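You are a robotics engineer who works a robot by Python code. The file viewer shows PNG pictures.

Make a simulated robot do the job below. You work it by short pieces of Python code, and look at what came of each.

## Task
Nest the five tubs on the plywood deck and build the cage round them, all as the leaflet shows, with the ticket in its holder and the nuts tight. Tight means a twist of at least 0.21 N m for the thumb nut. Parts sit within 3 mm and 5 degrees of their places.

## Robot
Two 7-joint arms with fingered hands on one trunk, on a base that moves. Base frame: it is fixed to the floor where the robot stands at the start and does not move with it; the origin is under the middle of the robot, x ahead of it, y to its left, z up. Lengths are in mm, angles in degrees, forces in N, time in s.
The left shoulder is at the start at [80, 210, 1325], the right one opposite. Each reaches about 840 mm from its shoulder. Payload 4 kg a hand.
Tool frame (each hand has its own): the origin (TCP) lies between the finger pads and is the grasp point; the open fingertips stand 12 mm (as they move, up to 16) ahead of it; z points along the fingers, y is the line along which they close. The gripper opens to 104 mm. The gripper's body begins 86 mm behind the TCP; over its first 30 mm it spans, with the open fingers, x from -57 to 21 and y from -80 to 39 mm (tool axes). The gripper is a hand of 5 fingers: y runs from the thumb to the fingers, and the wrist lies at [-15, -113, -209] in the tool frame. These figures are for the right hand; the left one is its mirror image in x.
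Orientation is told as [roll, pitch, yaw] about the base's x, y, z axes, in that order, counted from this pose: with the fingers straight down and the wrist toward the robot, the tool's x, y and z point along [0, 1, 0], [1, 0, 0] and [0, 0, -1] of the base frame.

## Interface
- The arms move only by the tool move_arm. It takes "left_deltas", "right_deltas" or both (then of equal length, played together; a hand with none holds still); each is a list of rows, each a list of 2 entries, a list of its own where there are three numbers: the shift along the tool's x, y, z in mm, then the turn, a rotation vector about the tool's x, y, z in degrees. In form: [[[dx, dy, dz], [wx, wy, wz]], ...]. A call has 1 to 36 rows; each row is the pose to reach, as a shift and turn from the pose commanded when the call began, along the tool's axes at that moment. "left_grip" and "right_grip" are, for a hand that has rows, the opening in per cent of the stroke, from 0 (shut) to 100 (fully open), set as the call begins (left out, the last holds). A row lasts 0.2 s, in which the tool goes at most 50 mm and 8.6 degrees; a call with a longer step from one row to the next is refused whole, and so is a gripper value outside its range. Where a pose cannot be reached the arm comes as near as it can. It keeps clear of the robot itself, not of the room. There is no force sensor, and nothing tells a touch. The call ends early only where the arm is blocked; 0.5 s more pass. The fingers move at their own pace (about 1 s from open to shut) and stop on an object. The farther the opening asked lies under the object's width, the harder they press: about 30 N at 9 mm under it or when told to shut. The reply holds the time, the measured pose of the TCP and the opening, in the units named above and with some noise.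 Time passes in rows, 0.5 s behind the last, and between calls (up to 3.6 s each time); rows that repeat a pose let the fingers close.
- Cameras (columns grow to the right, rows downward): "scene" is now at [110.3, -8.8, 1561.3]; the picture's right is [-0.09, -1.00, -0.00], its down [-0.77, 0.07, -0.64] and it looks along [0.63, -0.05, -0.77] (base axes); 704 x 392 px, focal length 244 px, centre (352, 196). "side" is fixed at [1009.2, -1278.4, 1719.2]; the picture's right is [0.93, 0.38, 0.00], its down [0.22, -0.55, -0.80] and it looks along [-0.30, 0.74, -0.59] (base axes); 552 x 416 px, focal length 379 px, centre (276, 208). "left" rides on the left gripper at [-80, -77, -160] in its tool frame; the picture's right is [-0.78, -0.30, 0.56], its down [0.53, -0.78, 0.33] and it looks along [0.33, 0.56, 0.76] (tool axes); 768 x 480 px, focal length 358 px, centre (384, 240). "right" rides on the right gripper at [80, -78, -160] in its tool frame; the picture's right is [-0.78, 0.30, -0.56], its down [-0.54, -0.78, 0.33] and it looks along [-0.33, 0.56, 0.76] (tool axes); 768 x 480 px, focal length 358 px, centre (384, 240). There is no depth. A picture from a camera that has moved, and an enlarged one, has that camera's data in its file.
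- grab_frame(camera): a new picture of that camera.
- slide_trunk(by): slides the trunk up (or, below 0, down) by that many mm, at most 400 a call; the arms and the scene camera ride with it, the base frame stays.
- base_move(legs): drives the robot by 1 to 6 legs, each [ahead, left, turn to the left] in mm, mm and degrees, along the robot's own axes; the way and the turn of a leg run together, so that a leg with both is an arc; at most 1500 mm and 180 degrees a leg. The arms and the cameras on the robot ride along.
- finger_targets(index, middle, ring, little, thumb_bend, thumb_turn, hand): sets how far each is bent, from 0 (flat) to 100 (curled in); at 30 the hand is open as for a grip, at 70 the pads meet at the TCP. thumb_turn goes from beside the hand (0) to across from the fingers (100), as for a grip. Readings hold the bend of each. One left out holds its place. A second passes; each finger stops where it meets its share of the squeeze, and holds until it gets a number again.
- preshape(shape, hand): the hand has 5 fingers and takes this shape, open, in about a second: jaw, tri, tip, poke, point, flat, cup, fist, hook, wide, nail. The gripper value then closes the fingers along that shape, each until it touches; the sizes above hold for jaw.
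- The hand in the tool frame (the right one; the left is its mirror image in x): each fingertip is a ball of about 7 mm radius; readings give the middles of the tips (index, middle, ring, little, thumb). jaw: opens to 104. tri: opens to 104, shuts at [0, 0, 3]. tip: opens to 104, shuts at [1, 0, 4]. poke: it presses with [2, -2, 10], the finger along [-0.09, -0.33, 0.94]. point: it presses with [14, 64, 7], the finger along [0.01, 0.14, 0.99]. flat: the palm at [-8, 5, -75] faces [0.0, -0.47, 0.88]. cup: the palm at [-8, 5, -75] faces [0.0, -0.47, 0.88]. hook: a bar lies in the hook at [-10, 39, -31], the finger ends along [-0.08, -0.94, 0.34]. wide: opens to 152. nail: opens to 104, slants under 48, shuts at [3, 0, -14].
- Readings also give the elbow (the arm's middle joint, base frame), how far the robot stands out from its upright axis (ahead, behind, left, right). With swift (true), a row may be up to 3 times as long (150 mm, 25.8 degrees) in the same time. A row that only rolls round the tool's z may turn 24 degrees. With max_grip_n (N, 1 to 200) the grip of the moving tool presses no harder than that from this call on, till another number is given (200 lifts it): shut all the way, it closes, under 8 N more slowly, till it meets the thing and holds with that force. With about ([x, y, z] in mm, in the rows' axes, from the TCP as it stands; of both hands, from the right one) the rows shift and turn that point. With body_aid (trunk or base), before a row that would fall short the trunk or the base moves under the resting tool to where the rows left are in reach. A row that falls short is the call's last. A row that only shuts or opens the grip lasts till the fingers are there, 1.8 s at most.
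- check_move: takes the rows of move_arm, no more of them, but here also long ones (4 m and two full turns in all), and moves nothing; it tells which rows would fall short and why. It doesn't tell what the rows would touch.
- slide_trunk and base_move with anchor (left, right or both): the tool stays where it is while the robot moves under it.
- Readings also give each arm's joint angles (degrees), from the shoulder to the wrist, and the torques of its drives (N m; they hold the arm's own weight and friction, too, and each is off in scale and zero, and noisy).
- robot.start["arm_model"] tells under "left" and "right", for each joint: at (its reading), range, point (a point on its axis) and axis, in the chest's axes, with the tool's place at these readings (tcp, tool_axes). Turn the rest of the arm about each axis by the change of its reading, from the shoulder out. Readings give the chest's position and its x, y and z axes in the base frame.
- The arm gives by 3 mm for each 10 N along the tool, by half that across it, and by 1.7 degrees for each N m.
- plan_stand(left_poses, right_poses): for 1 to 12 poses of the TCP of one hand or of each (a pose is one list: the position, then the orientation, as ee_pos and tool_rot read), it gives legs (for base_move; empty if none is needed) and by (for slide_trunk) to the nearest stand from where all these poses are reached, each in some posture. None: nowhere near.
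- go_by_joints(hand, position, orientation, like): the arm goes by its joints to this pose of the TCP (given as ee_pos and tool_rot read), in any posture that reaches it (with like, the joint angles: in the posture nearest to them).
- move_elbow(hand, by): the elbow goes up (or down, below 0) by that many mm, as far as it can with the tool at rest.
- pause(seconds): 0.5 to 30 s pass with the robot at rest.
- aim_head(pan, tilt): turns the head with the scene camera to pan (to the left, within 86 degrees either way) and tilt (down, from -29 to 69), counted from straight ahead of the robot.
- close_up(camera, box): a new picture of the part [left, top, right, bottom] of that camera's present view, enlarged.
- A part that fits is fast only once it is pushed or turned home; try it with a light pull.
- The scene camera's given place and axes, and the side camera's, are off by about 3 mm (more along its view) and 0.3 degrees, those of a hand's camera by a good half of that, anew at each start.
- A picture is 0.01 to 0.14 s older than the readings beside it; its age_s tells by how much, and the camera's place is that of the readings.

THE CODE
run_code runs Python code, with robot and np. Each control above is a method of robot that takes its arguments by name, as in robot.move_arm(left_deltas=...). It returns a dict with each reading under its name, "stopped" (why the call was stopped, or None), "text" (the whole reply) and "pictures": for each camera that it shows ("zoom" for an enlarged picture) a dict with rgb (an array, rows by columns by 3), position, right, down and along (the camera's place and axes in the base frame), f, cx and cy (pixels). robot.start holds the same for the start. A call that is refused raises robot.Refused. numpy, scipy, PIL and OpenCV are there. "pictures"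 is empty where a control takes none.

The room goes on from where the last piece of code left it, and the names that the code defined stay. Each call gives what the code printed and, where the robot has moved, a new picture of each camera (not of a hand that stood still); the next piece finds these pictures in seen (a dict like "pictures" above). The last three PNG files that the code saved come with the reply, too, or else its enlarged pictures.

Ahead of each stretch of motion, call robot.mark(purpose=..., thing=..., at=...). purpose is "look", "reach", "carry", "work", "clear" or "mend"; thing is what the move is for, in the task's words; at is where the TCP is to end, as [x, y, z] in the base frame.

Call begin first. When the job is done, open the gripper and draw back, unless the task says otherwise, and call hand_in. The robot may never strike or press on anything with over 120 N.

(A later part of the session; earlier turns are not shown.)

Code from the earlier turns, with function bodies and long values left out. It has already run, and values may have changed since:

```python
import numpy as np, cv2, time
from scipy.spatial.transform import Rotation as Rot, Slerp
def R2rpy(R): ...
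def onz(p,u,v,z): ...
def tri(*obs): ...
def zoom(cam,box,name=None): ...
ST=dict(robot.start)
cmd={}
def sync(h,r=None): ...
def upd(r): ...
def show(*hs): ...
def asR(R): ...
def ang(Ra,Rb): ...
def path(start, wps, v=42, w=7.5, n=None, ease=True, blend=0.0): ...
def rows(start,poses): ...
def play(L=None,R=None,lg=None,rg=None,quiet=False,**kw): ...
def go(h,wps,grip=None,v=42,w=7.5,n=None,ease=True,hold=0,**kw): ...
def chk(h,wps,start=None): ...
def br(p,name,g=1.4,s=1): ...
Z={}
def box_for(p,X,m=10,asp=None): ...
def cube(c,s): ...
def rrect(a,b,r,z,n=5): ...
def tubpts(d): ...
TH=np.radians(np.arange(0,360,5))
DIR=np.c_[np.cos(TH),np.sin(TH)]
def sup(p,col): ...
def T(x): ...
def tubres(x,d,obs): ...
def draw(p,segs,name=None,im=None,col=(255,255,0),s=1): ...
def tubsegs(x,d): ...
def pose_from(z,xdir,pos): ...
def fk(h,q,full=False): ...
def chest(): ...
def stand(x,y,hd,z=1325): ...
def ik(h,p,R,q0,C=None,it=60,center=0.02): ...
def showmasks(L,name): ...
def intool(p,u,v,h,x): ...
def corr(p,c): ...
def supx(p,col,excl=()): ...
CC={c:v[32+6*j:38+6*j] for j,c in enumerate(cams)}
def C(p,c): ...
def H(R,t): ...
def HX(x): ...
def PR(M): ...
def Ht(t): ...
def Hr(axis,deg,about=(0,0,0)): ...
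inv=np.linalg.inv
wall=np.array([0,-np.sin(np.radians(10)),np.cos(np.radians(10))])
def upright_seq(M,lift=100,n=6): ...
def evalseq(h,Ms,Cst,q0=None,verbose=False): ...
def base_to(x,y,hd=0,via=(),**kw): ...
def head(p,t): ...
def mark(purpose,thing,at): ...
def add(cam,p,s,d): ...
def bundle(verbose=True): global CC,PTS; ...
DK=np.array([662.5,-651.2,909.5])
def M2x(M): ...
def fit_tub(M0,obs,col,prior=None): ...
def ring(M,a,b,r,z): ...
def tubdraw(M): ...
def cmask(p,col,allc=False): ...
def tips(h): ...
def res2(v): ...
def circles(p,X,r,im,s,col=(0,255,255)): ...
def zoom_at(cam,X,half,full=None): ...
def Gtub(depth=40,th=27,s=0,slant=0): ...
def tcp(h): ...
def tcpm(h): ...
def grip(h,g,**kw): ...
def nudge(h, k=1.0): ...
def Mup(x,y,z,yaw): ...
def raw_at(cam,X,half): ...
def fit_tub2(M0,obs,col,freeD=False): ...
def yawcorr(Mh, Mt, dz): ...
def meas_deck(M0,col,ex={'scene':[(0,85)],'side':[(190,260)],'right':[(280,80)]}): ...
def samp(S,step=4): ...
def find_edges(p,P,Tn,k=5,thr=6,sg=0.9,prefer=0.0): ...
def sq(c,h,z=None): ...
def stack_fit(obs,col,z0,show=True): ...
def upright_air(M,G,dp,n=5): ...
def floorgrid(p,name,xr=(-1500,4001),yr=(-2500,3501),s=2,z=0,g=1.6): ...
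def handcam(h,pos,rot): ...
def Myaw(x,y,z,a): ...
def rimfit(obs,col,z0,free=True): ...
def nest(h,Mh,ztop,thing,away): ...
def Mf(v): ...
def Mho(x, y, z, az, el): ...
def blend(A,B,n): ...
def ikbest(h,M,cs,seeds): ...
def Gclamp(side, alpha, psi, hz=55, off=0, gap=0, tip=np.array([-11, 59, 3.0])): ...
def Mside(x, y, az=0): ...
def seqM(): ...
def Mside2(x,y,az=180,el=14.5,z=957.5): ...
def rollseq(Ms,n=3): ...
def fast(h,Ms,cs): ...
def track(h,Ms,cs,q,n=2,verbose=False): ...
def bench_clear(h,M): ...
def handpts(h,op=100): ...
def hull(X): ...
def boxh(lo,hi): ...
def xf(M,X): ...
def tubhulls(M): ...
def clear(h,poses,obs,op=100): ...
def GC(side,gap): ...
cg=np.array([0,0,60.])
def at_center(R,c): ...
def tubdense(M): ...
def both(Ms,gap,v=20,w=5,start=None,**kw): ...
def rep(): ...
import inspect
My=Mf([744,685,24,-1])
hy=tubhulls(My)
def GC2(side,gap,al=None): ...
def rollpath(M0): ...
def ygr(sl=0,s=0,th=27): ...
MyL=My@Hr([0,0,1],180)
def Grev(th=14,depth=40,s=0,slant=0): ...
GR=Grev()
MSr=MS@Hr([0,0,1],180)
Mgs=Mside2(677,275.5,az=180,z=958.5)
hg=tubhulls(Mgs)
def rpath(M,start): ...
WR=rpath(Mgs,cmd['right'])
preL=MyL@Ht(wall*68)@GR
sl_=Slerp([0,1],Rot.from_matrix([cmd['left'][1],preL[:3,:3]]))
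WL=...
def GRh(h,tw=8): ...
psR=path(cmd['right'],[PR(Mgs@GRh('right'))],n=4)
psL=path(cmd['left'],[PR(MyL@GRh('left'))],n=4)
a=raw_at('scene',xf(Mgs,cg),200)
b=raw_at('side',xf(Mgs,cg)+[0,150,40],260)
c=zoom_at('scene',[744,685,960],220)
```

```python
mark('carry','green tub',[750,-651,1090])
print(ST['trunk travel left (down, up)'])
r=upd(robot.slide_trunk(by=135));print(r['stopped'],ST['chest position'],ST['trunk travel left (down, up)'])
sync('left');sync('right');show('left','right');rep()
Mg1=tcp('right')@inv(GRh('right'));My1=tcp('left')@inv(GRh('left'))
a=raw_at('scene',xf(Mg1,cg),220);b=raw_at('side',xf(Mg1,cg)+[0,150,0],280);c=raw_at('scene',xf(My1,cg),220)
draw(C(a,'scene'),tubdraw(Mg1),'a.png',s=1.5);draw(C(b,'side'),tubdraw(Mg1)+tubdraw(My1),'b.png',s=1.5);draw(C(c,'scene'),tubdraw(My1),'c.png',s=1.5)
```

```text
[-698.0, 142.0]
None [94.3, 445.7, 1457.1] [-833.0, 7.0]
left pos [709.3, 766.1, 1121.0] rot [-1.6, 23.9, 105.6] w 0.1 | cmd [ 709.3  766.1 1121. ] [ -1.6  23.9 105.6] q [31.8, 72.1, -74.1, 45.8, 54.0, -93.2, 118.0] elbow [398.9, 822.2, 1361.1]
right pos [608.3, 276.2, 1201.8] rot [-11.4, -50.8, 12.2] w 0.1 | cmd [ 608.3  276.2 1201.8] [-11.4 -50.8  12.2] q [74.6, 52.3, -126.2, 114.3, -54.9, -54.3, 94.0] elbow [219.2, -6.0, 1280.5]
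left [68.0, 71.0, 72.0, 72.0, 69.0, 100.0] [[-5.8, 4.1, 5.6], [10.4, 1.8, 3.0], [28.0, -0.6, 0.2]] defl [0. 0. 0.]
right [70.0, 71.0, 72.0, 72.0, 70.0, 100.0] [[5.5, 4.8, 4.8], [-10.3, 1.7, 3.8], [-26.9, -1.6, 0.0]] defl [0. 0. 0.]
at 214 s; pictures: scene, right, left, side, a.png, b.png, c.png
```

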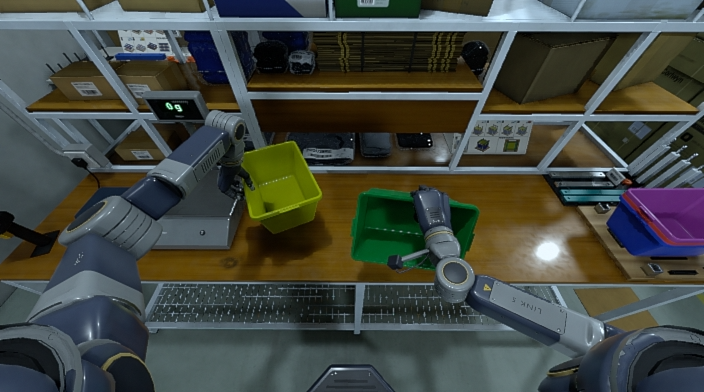

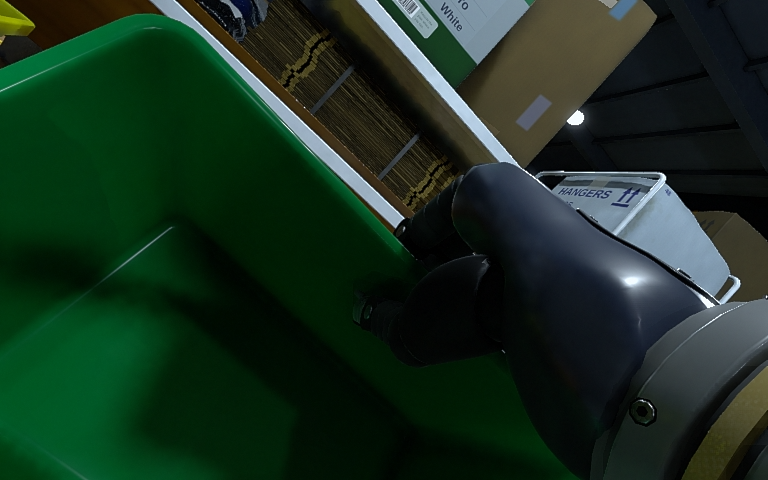

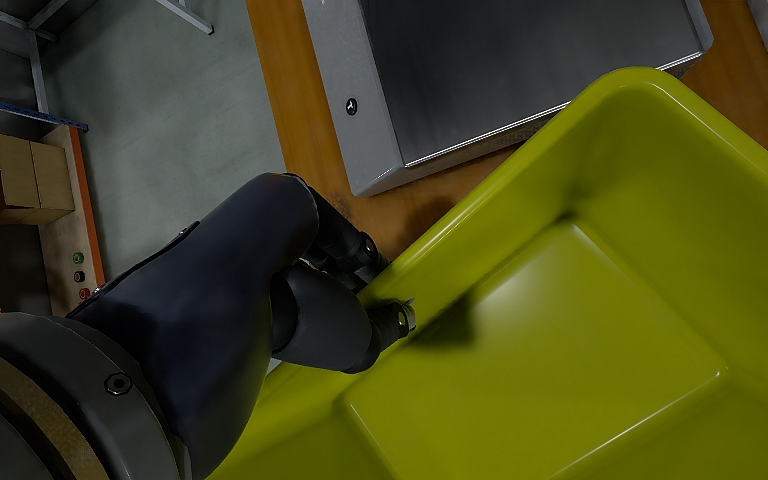

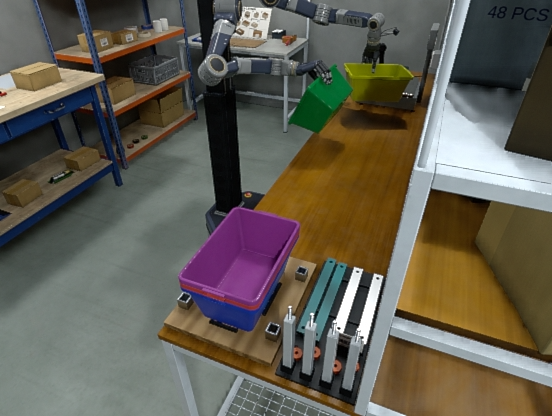

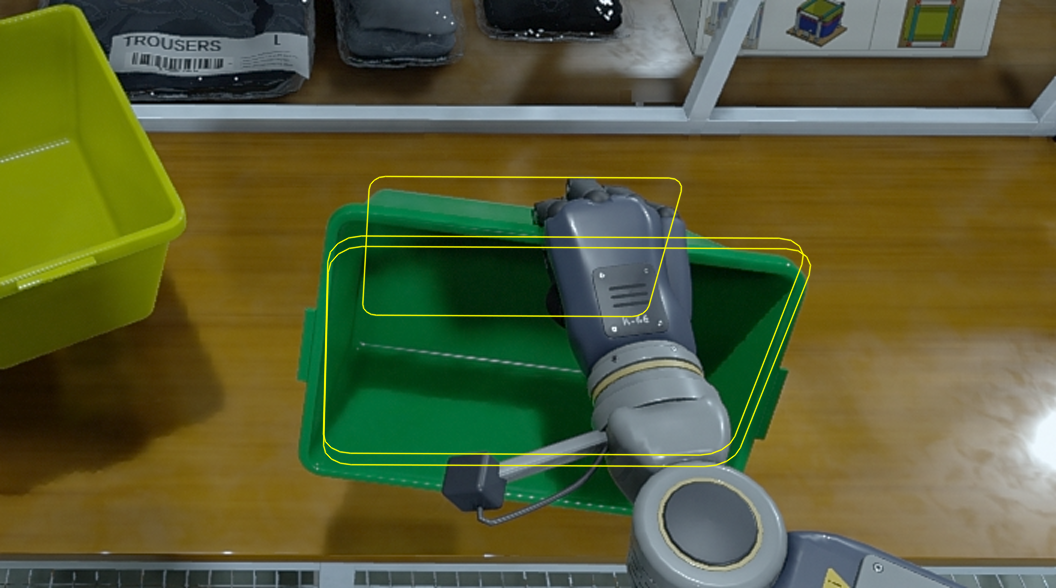

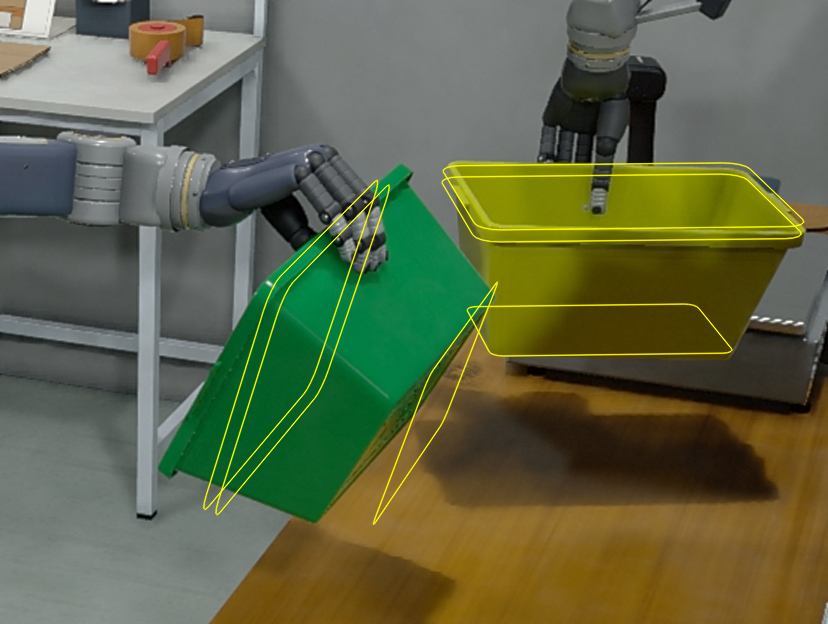

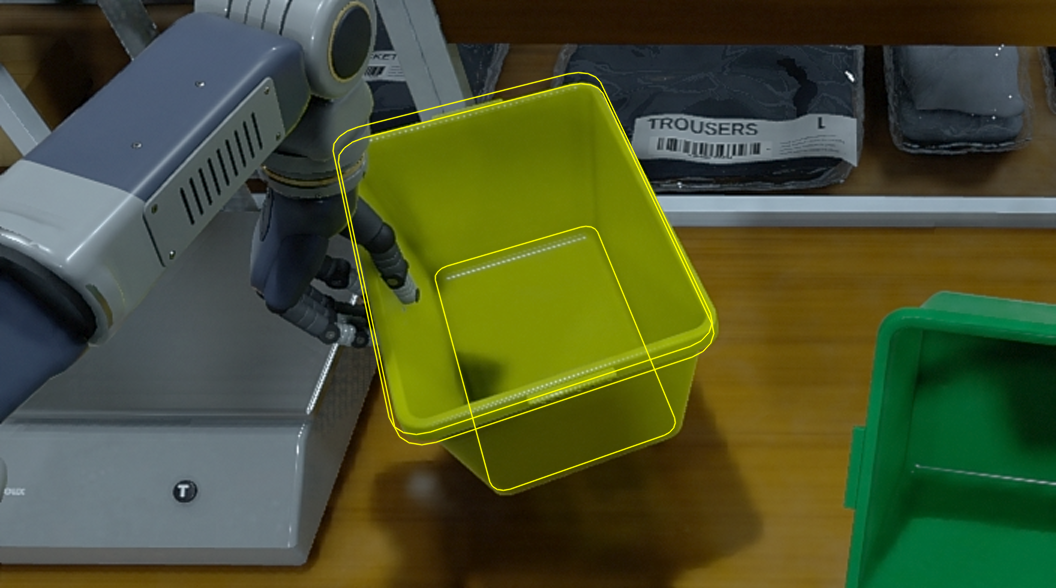

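```python
Rn=MSr[:3,:3]
Tg=H(Rn,[575,440,1112])@GRh('right');Ty=H(Rn,[545,830,1112])@GRh('left')
print(PR(Tg)[0],R2rpy(Tg[:3,:3]),PR(Ty)[0],R2rpy(Ty[:3,:3]))
sl_=Slerp([0,1],Rot.from_matrix([cmd['right'][1],Tg[:3,:3]]))
WR=[(np.array([635,320,1205.]),sl_(.5).as_matrix()),PR(Tg)]
sl_=Slerp([0,1],Rot.from_matrix([cmd['left'][1],Ty[:3,:3]]))
WL=[(np.array([685,820,1165.]),sl_(.3).as_matrix()),PR(Ty)]
psL=path(cmd['left'],WL,w=7);psR=path(cmd['right'],WR,n=len(psL))
cl=[]
for (p,R),(p2,R2) in zip(psR,psL):
    m1=H(R,p)@inv(GRh('right'));m2=H(R2,p2)@inv(GRh('left'));W=tubdense(m1);W2=tubdense(m2)
    cl.append((round(min(((W@e[:,:3].T+e[:,3]).max(1)).min() for e in tubhulls(m2))),round(W2[:,2].min()),round(W2[:,0].max()),round(W[:,0].min())))
print(cl)
r1=chk('right',WR);r2=chk('left',WL)
if 'every row' in r1['text'] and 'every row' in r2['text'] and min(c[0] for c in cl)>30:
    play(L=psL,R=psR);rep()
    Mg1=tcp('right')@inv(GRh('right'));My1=tcp('left')@inv(GRh('left'))
    a=raw_at('scene',xf(Mg1,cg),220);b=raw_at('side',xf(Mg1,cg)+[0,150,0],280);c=raw_at('scene',xf(My1,cg),220)
    draw(C(a,'scene'),tubdraw(Mg1),'a.png',s=1.5);draw(C(b,'side'),tubdraw(Mg1)+tubdraw(My1),'b.png',s=1.5);draw(C(c,'scene'),tubdraw(My1),'c.png',s=1.5)
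```

```text
[ 662.9  440.  1207.7] [ 1.5 23.9  8.5] [ 632.9  830.  1207.7] [-1.5 23.9 -8.5]
[(118, 1030, 910, 519), (126, 1039, 891, 510), (141, 1048, 869, 500), (159, 1056, 852, 492), (176, 1065, 839, 484), (180, 1071, 831, 477), (169, 1075, 821, 471), (152, 1078, 810, 466), (129, 1082, 797, 462), (103, 1085, 783, 459), (87, 1089, 767, 457), (76, 1093, 751, 456), (68, 1096, 733, 457), (66, 1100, 714, 458), (69, 1103, 695, 461), (72, 1107, 675, 465), (72, 1111, 655, 470), (70, 1112, 648, 472)]
every row is in reach
right fingertips at the last pose, as now bent (base frame): [[663.0, 446.0, 1203.0], [663.0, 429.0, 1204.0], [663.0, 412.0, 1209.0], [673.0, 398.0, 1218.0], [654.0, 439.0, 1210.0]]
every row is in reach
left fingertips at the last pose, as now bent (base frame): [[633.0, 824.0, 1203.0], [635.0, 841.0, 1205.0], [636.0, 858.0, 1209.0], [646.0, 872.0, 1219.0], [625.0, 831.0, 1210.0]]
left pos [631.6, 831.0, 1208.7] rot [-2.0, 23.8, -8.8] w 0.1 | cmd [ 632.9  830.  1207.7] [-1.5 23.9 -8.5] q [55.4, 78.7, -74.3, 65.0, 75.0, -85.8, -1.1] elbow [320.0, 904.7, 1395.0]
right pos [662.3, 438.9, 1207.8] rot [1.4, 24.1, 8.8] w 0.1 | cmd [ 662.9  440.  1207.7] [ 1.5 23.9  8.5] q [7.5, 81.5, -77.4, 58.2, 68.5, -85.2, 40.9] elbow [462.2, 177.3, 1410.3]
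left [69.0, 71.0, 72.0, 72.0, 69.0, 100.0] [[-7.1, 3.9, 4.5], [11.5, 2.6, 3.1], [28.0, -0.6, 0.2]] defl [ 0.8 -1.7 -0.3]
right [70.0, 71.0, 72.0, 72.0, 69.0, 100.0] [[7.4, 5.4, 3.9], [-12.0, 2.0, 4.7], [-28.1, -2.2, 0.0]] defl [-1.  -0.7  0.2]
at 219 s; pictures: scene, right, left, side, a.png, b.png, c.png
```

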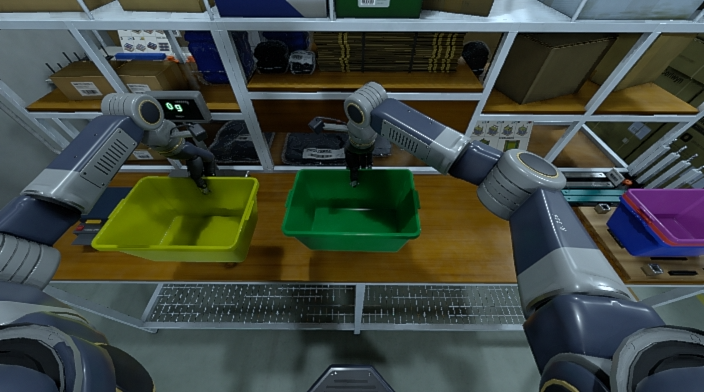

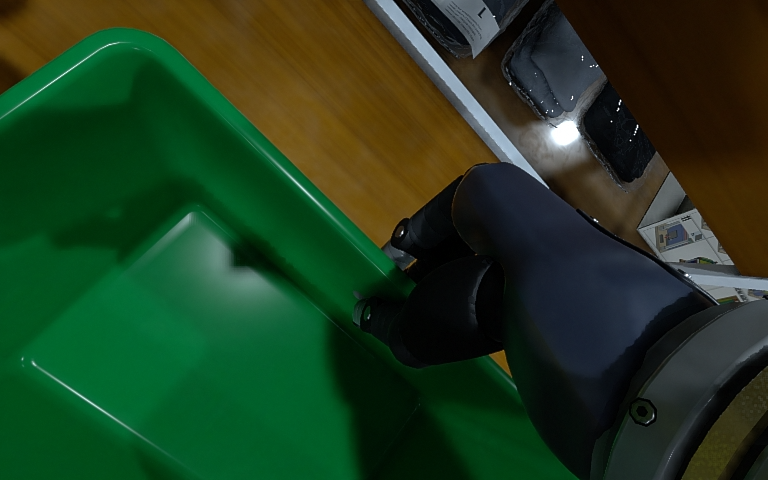

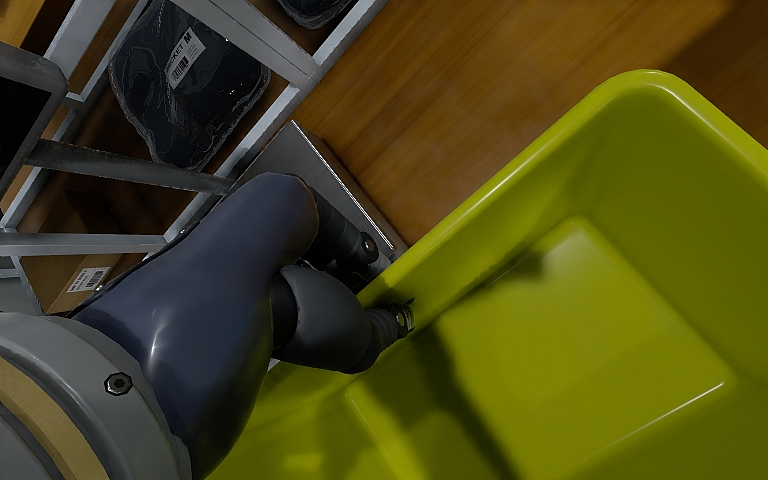

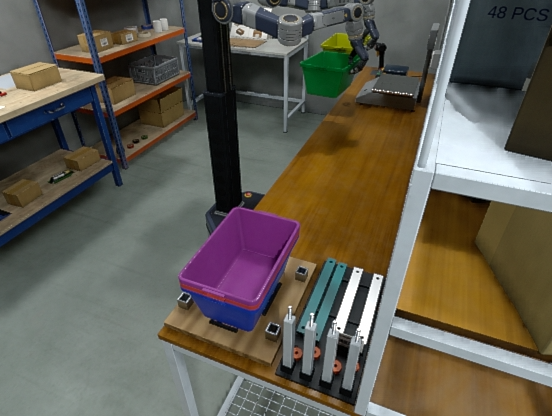

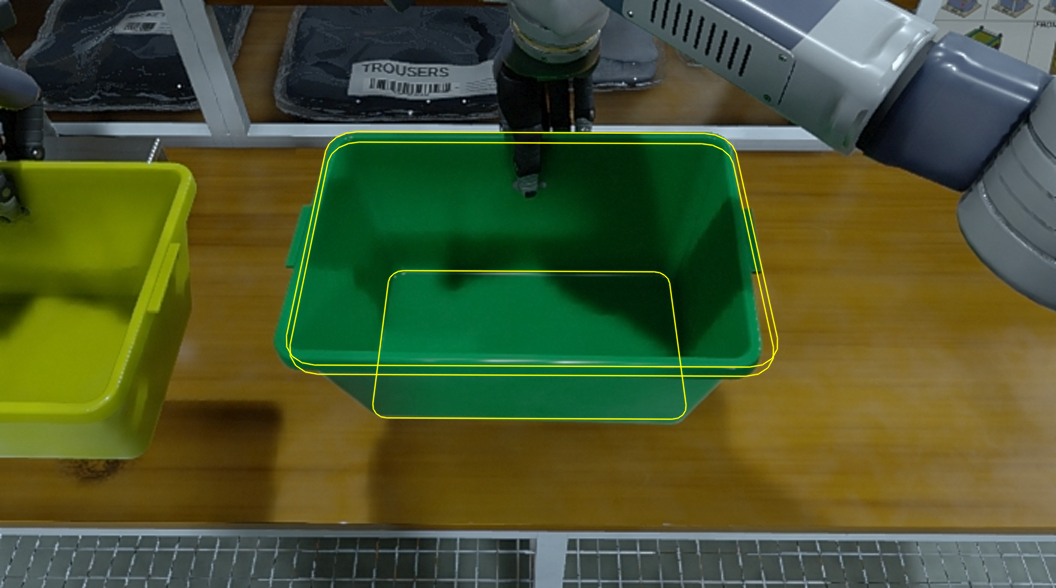

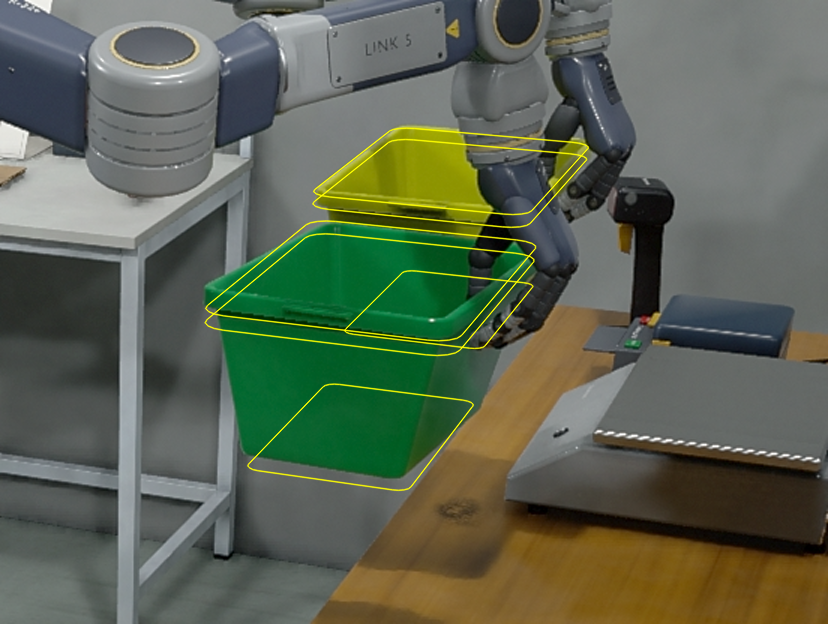

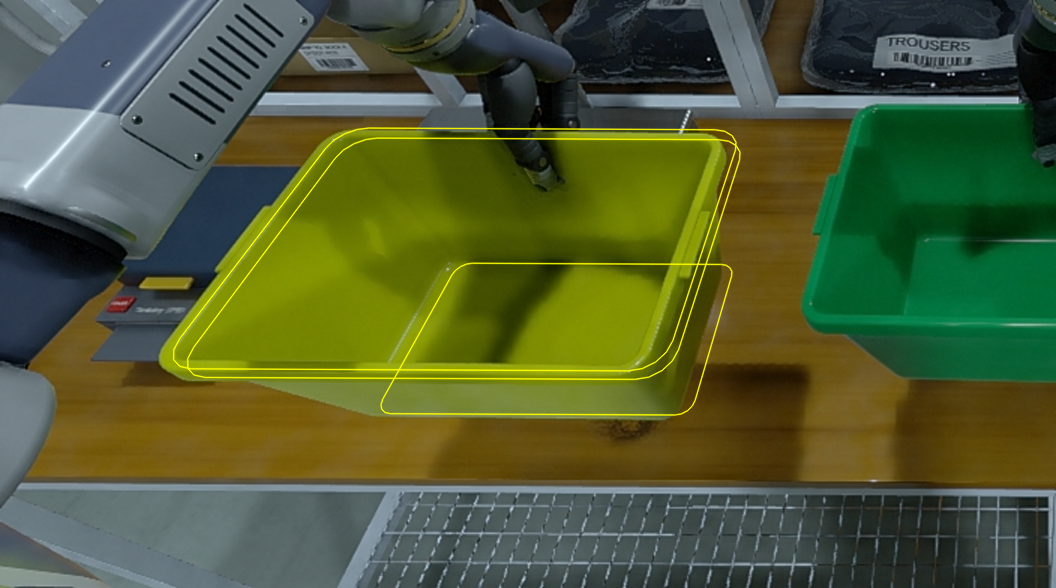

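```python
base_to(175,-648,0)
show('left','right');rep()
Mg1=tcp('right')@inv(GRh('right'))
Mh=meas_deck(Mg1,'green',{'scene':[],'side':[(190,260)],'right':[(280,130)]})
```

```text
[[np.float64(85.6), np.float64(-1093.2), -0.1]] -> [174.5, -651.5, -0.2] stopped None
left pos [716.2, -267.3, 1208.4] rot [-1.7, 24.1, -9.0] w 0.1 | cmd [ 716.2 -267.3 1208.4] [-1.7 24.1 -9. ] q [55.2, 78.9, -74.4, 64.9, 74.8, -86.0, -0.9] elbow [407.1, -189.4, 1396.9]
right pos [744.6, -660.0, 1209.1] rot [1.5, 24.0, 8.6] w 0.1 | cmd [ 744.6 -660.  1209.1] [ 1.5 24.   8.6] q [7.6, 81.5, -77.3, 58.4, 68.5, -85.2, 40.9] elbow [541.6, -921.8, 1412.1]
left [69.0, 71.0, 72.0, 72.0, 69.0, 100.0] [[-6.5, 4.1, 4.7], [12.3, 2.3, 4.3], [28.0, -0.6, 0.2]] defl [0. 0. 0.]
right [70.0, 71.0, 72.0, 72.0, 69.0, 100.0] [[5.9, 3.3, 3.9], [-13.0, 1.1, 3.0], [-28.1, -2.2, 0.0]] defl [0. 0. 0.]
fit green [ 658.6 -658.3 1111.2] euler [  1.9  -0.3 179.1] median 0.89 camshift [  0.2   0.6   3.2  13.5  -0.6 -30.5  -1.1   0.4  -0.2]
at 225 s; pictures: scene, right, left, side, a.png, b.png, c.png
```

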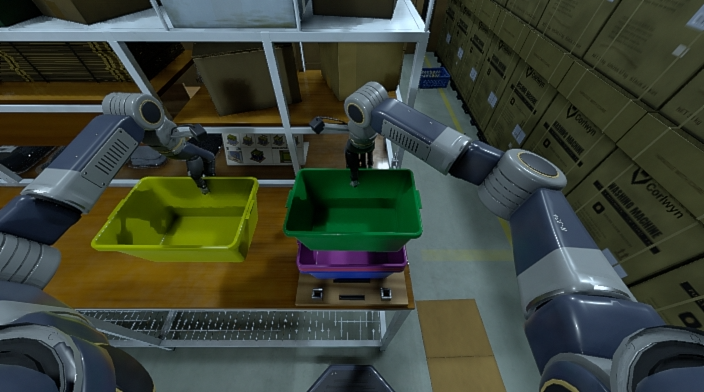

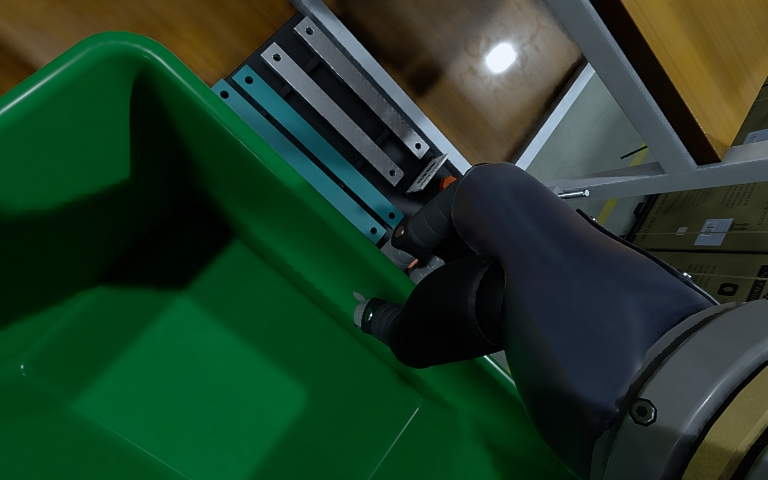

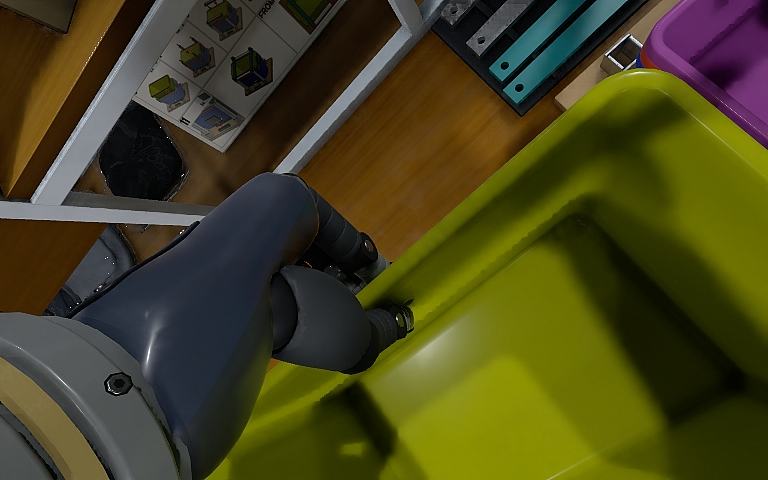

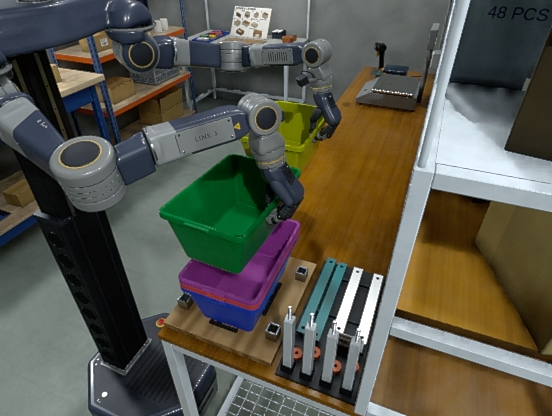

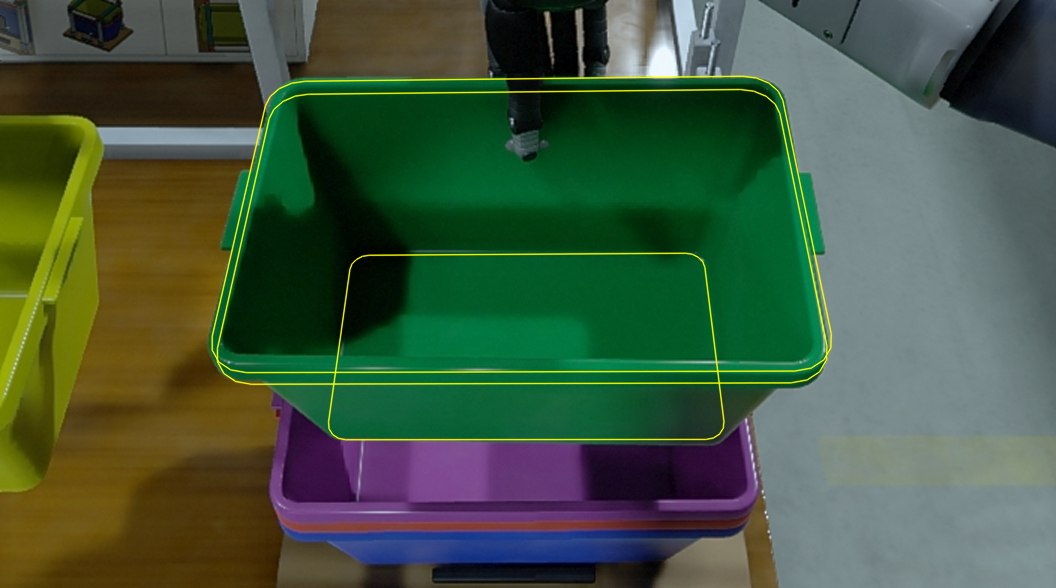

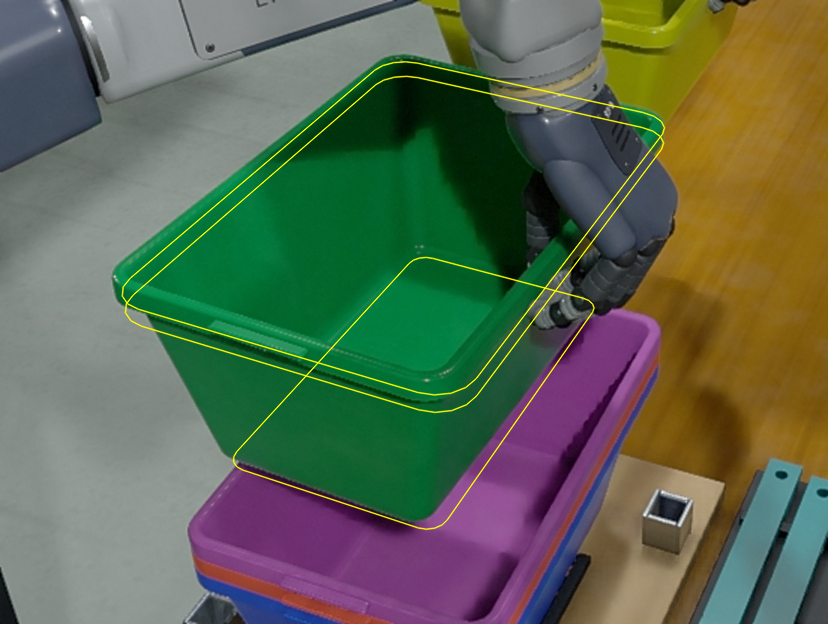

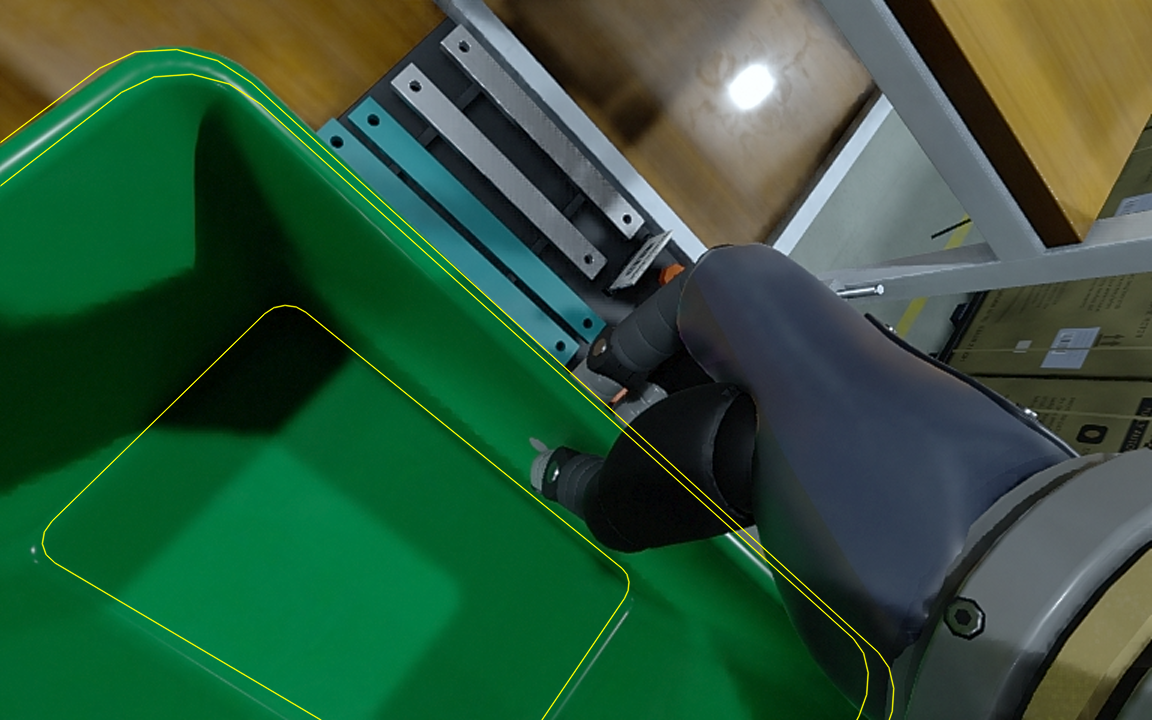

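```python
Z['r_tray1']=robot.grab_frame(camera='right')['pictures']['right'];Z['l_tray1']=robot.grab_frame(camera='left')['pictures']['left']
Mh=meas_deck(Mg1,'green',{'scene':[],'side':[(285,15)]})
draw(C(Z['r_tray1'],'right'),tubdraw(Mh),'c.png',s=1.2)
print(TH[:3],len(TH),DIR[:2])
```

```text
fit green [ 654.6 -658.6 1116.1] euler [  2.3  -0.5 178.1] median 0.38 camshift [-0.   0.3 -1.2  0.9  0.3 -0. ] 
[0.  0.1 0.2] 72 [[1.  0. ]
 [1.  0.1]]
at 225 s; pictures: a.png, b.png, c.png
```

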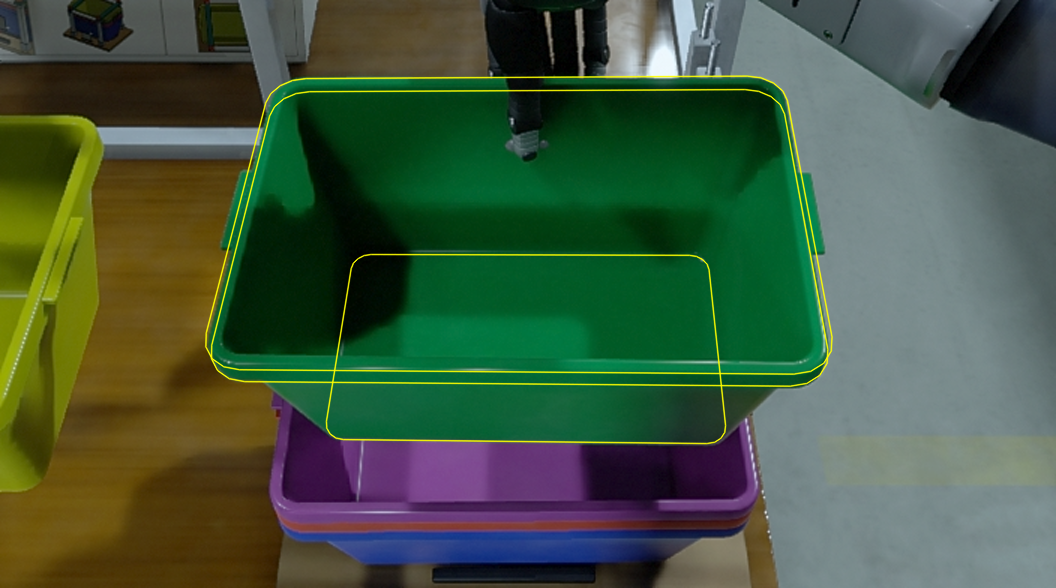

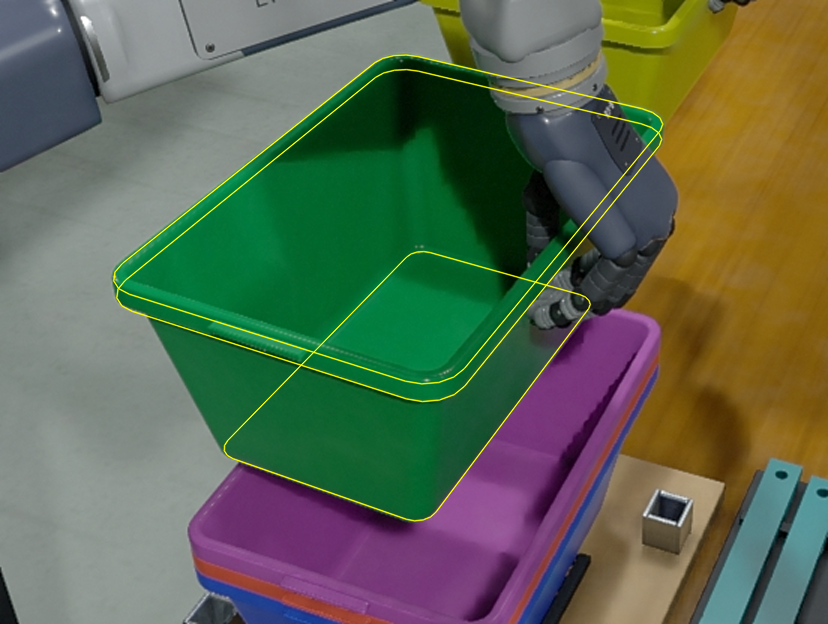

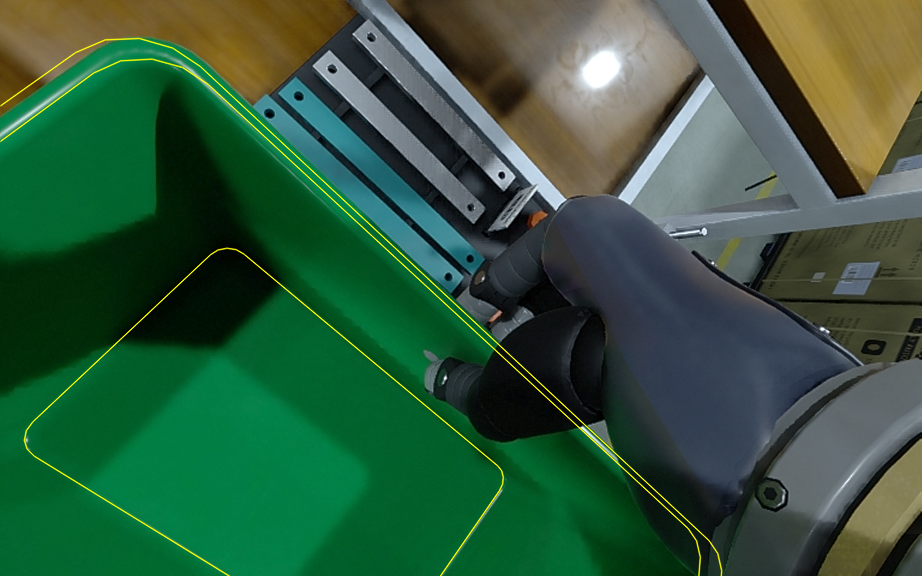

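```python
Gh=inv(Mh)@tcp('right');print(Gh[:3,3])
tgt=Ht([1.5,0,0])@MSr
tp=np.array(ST['right_fingertips'])[:3]
dz=1069+11-xf(tgt@Gh,tp)[:,2].min();print(dz)
go('right',[PR(Ht([0,0,165])@tgt@Gh),PR(Ht([0,0,dz+25])@tgt@Gh),PR(Ht([0,0,dz])@tgt@Gh)],v=26,w=3);rep()
Mh=meas_deck(Ht([0,0,dz])@tgt,'green',{'scene':[(40,140)],'side':[(285,15),(45,150)]})
```

```text
[ -2.2 -89.1  93.8]
78.68906064010753
right pos [750.9, -652.0, 1084.5] rot [3.8, 23.1, 11.5] w 0.1 | cmd [ 752.1 -652.9 1084.5] [ 3.9 23.  11.4] q [5.3, 69.2, -80.6, 50.0, 62.9, -70.1, 35.6] elbow [527.2, -908.0, 1348.4]
left [69.0, 71.0, 72.0, 72.0, 69.0, 100.0] [[-6.5, 4.1, 4.7], [12.3, 2.3, 4.3], [28.0, -0.6, 0.2]] defl [-0.   0.9 -1.5]
right [71.0, 71.0, 72.0, 72.0, 69.0, 100.0] [[5.9, 3.3, 3.9], [-13.0, 1.1, 3.0], [-28.1, -2.2, 0.0]] defl [ 1.1 -0.9  0.5]
fit green [ 663.3 -651.2  989.5] euler [  -0.1    0.4 -179.6] median 0.39 camshift [-0.2  1.  -0.3  0.8  0.2 -0.4]
at 226 s; pictures: scene, right, side, a.png, b.png
```

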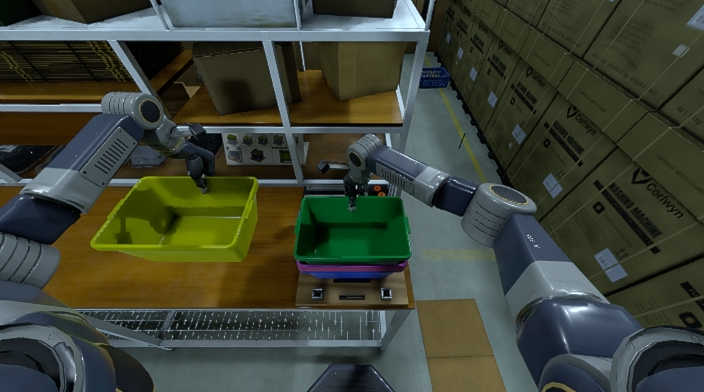

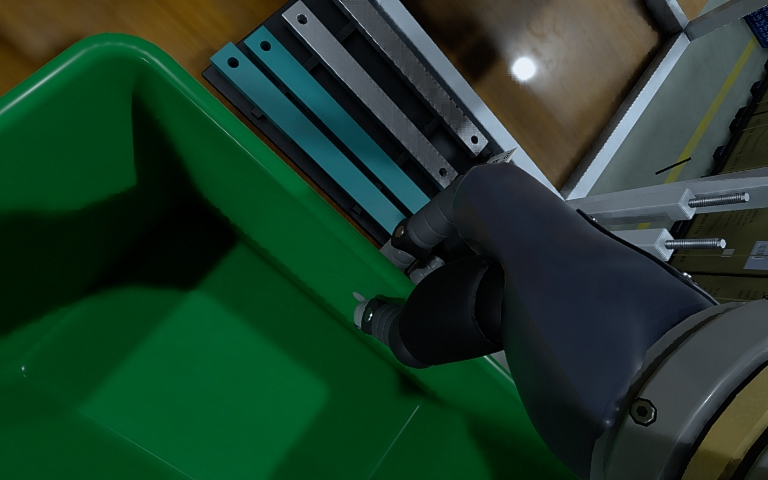

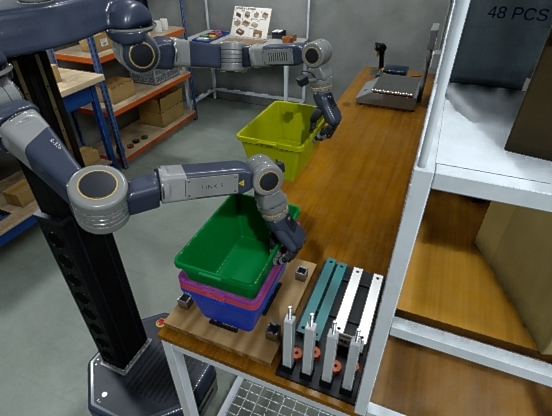

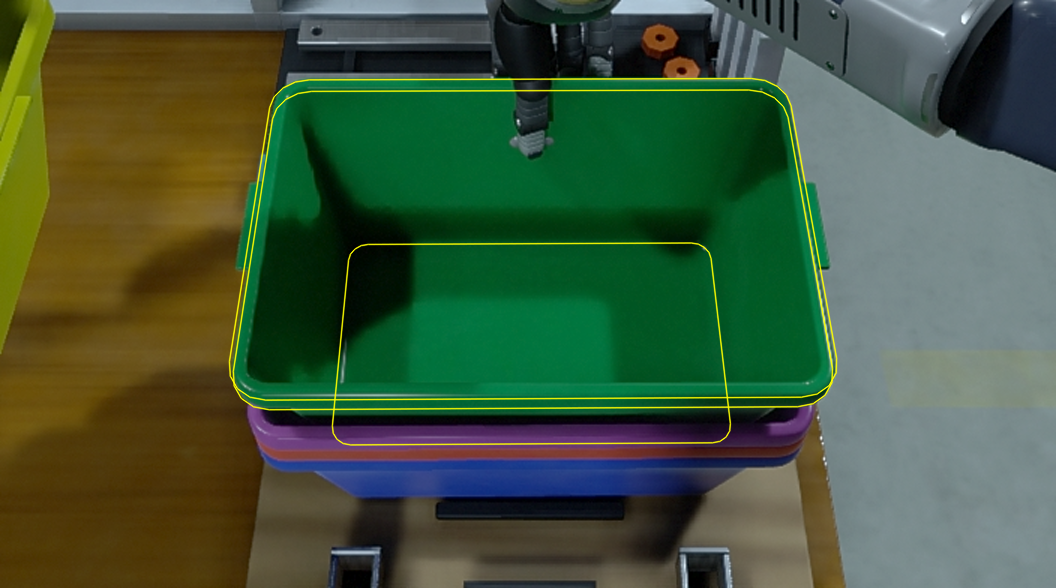

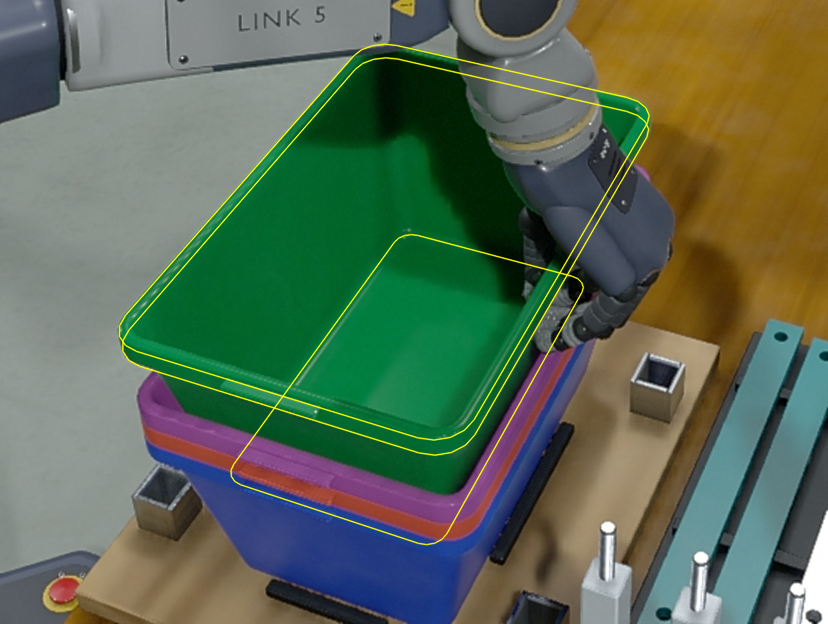

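```python
Z['r_tray2']=robot.grab_frame(camera='right')['pictures']['right']
mark('clear','green tub',[760,-660,1150])
grip('right',6.5,quiet=True)
p0=cmd['right'][0]
go('right',[(p0+[0,0,1],None),(p0+[2,0,3],None)],grip=40,n=3,ease=False)
go('right',[(p0+[4,0,35],None),(p0+[2,-12,62],None)],v=30);rep()
b=raw_at('side',[662,-651,1050],190);a=raw_at('scene',[662,-651,1050],175)
v=rimfit([('side',b,[(45,150),(285,15)])],'green',949.2,False)
M_=Mup(DK[0]+v[0],DK[1]+v[1],949.2+v[3],v[2]);draw(C(b,'side'),tubdraw(M_)[1:],'a.png',s=1.5);draw(C(a,'scene'),tubdraw(M_)[1:],'b.png',s=1.5)
```

```text
right pos [753.3, -652.3, 1087.5] rot [3.7, 23.2, 11.5] w 62.5 | cmd [ 754.1 -652.9 1087.5] [ 3.9 23.  11.4] q [4.9, 69.6, -80.3, 49.2, 63.2, -70.3, 35.1] elbow [530.8, -905.5, 1351.1]
right pos [753.4, -665.2, 1145.5] rot [3.8, 23.1, 11.5] w 62.5 | cmd [ 754.1 -664.9 1146.5] [ 3.9 23.  11.4] q [8.6, 74.8, -78.8, 55.4, 65.9, -76.9, 36.1] elbow [534.0, -925.8, 1373.4]
left [69.0, 71.0, 72.0, 72.0, 69.0, 100.0] [[-6.5, 4.1, 4.7], [12.3, 2.3, 4.3], [28.0, -0.6, 0.2]] defl [ 0.1 -0.3 -1.3]
right [47.0, 46.0, 47.0, 47.0, 46.0, 99.0] [[6.1, 36.9, 4.1], [-11.0, 38.1, 3.6], [-26.8, 38.3, 0.0]] defl [-0.2 -0.3  1.2]
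green dx,dy,yaw [-0.67, 2.65, 0.73] top z 1081.2 half [153.8 102.6] r 21.0 0.23
at 230 s; pictures: scene, right, side, a.png, b.png
```

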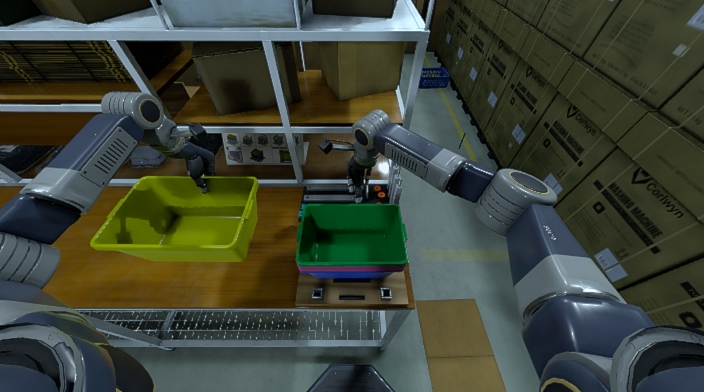

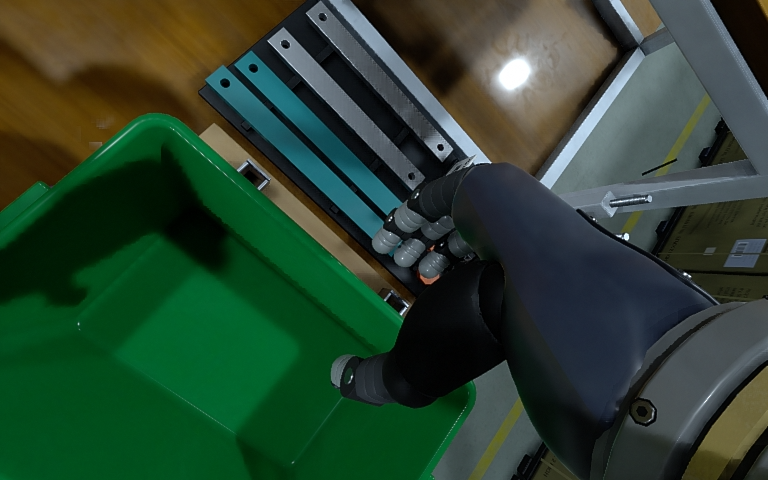

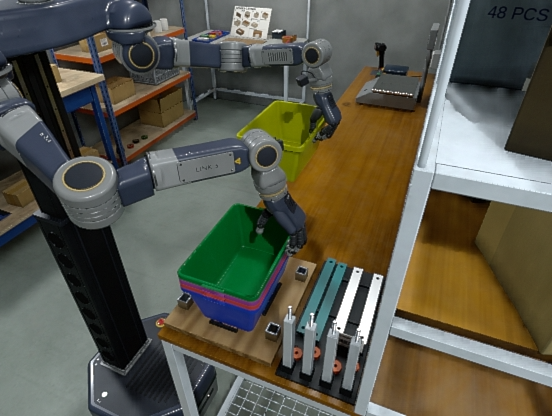

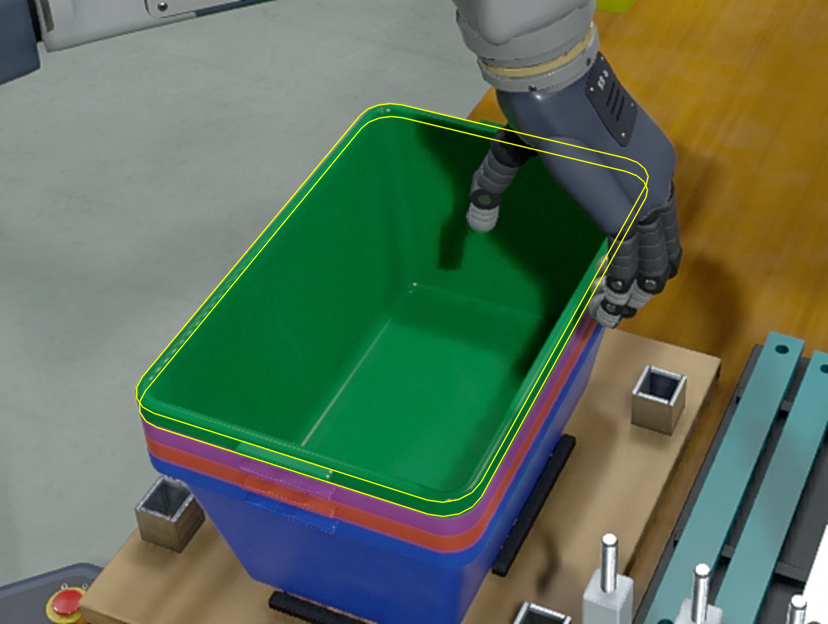

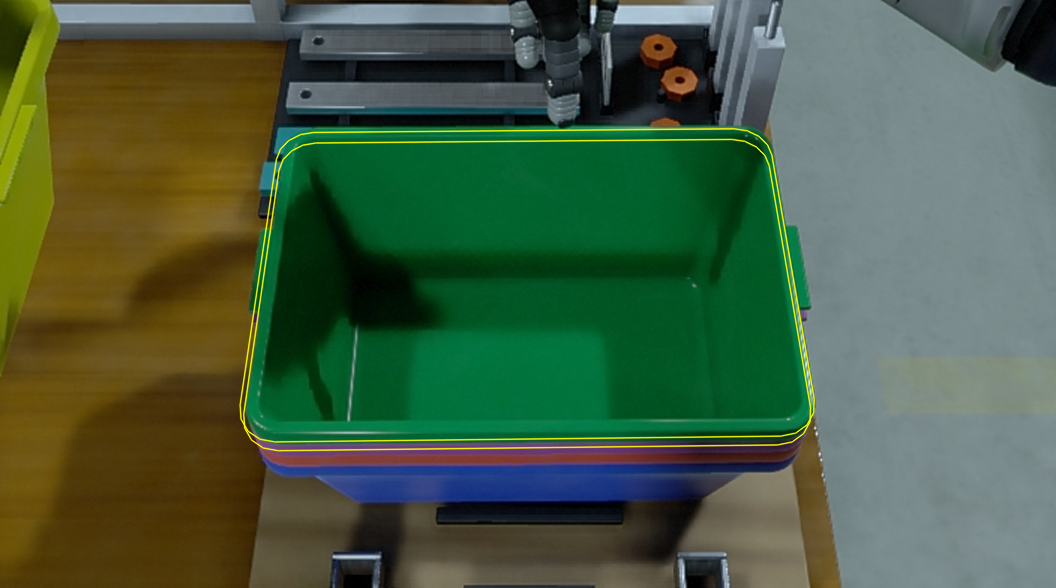

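```python
Z['r_tray3']=robot.grab_frame(camera='right')['pictures']['right']
Z['sP']=raw_at('side',[915,-800,1010],135);br(Z['sP'],'a.png',1.3,2.2)
Z['cP']=raw_at('scene',[915,-740,960],130);br(Z['cP'],'b.png',1.4,2)
Z['cD']=raw_at('scene',[540,-651,920],90);br(Z['cD'],'c.png',1.4,2)
print(CC)
```

```text
{'scene': array([-0.9, -0.8, -2.2,  0.1, -0.1, -0.3]), 'side': array([-0.3, -0.8, -1.3,  0. , -0. , -0. ]), 'left': array([ 0.,  0.,  0.,  0., -0., -0.]), 'right': array([-0.3,  0.6,  1.1, -0. , -0. ,  0. ])}
at 230 s; pictures: a.png, b.png, c.png
```

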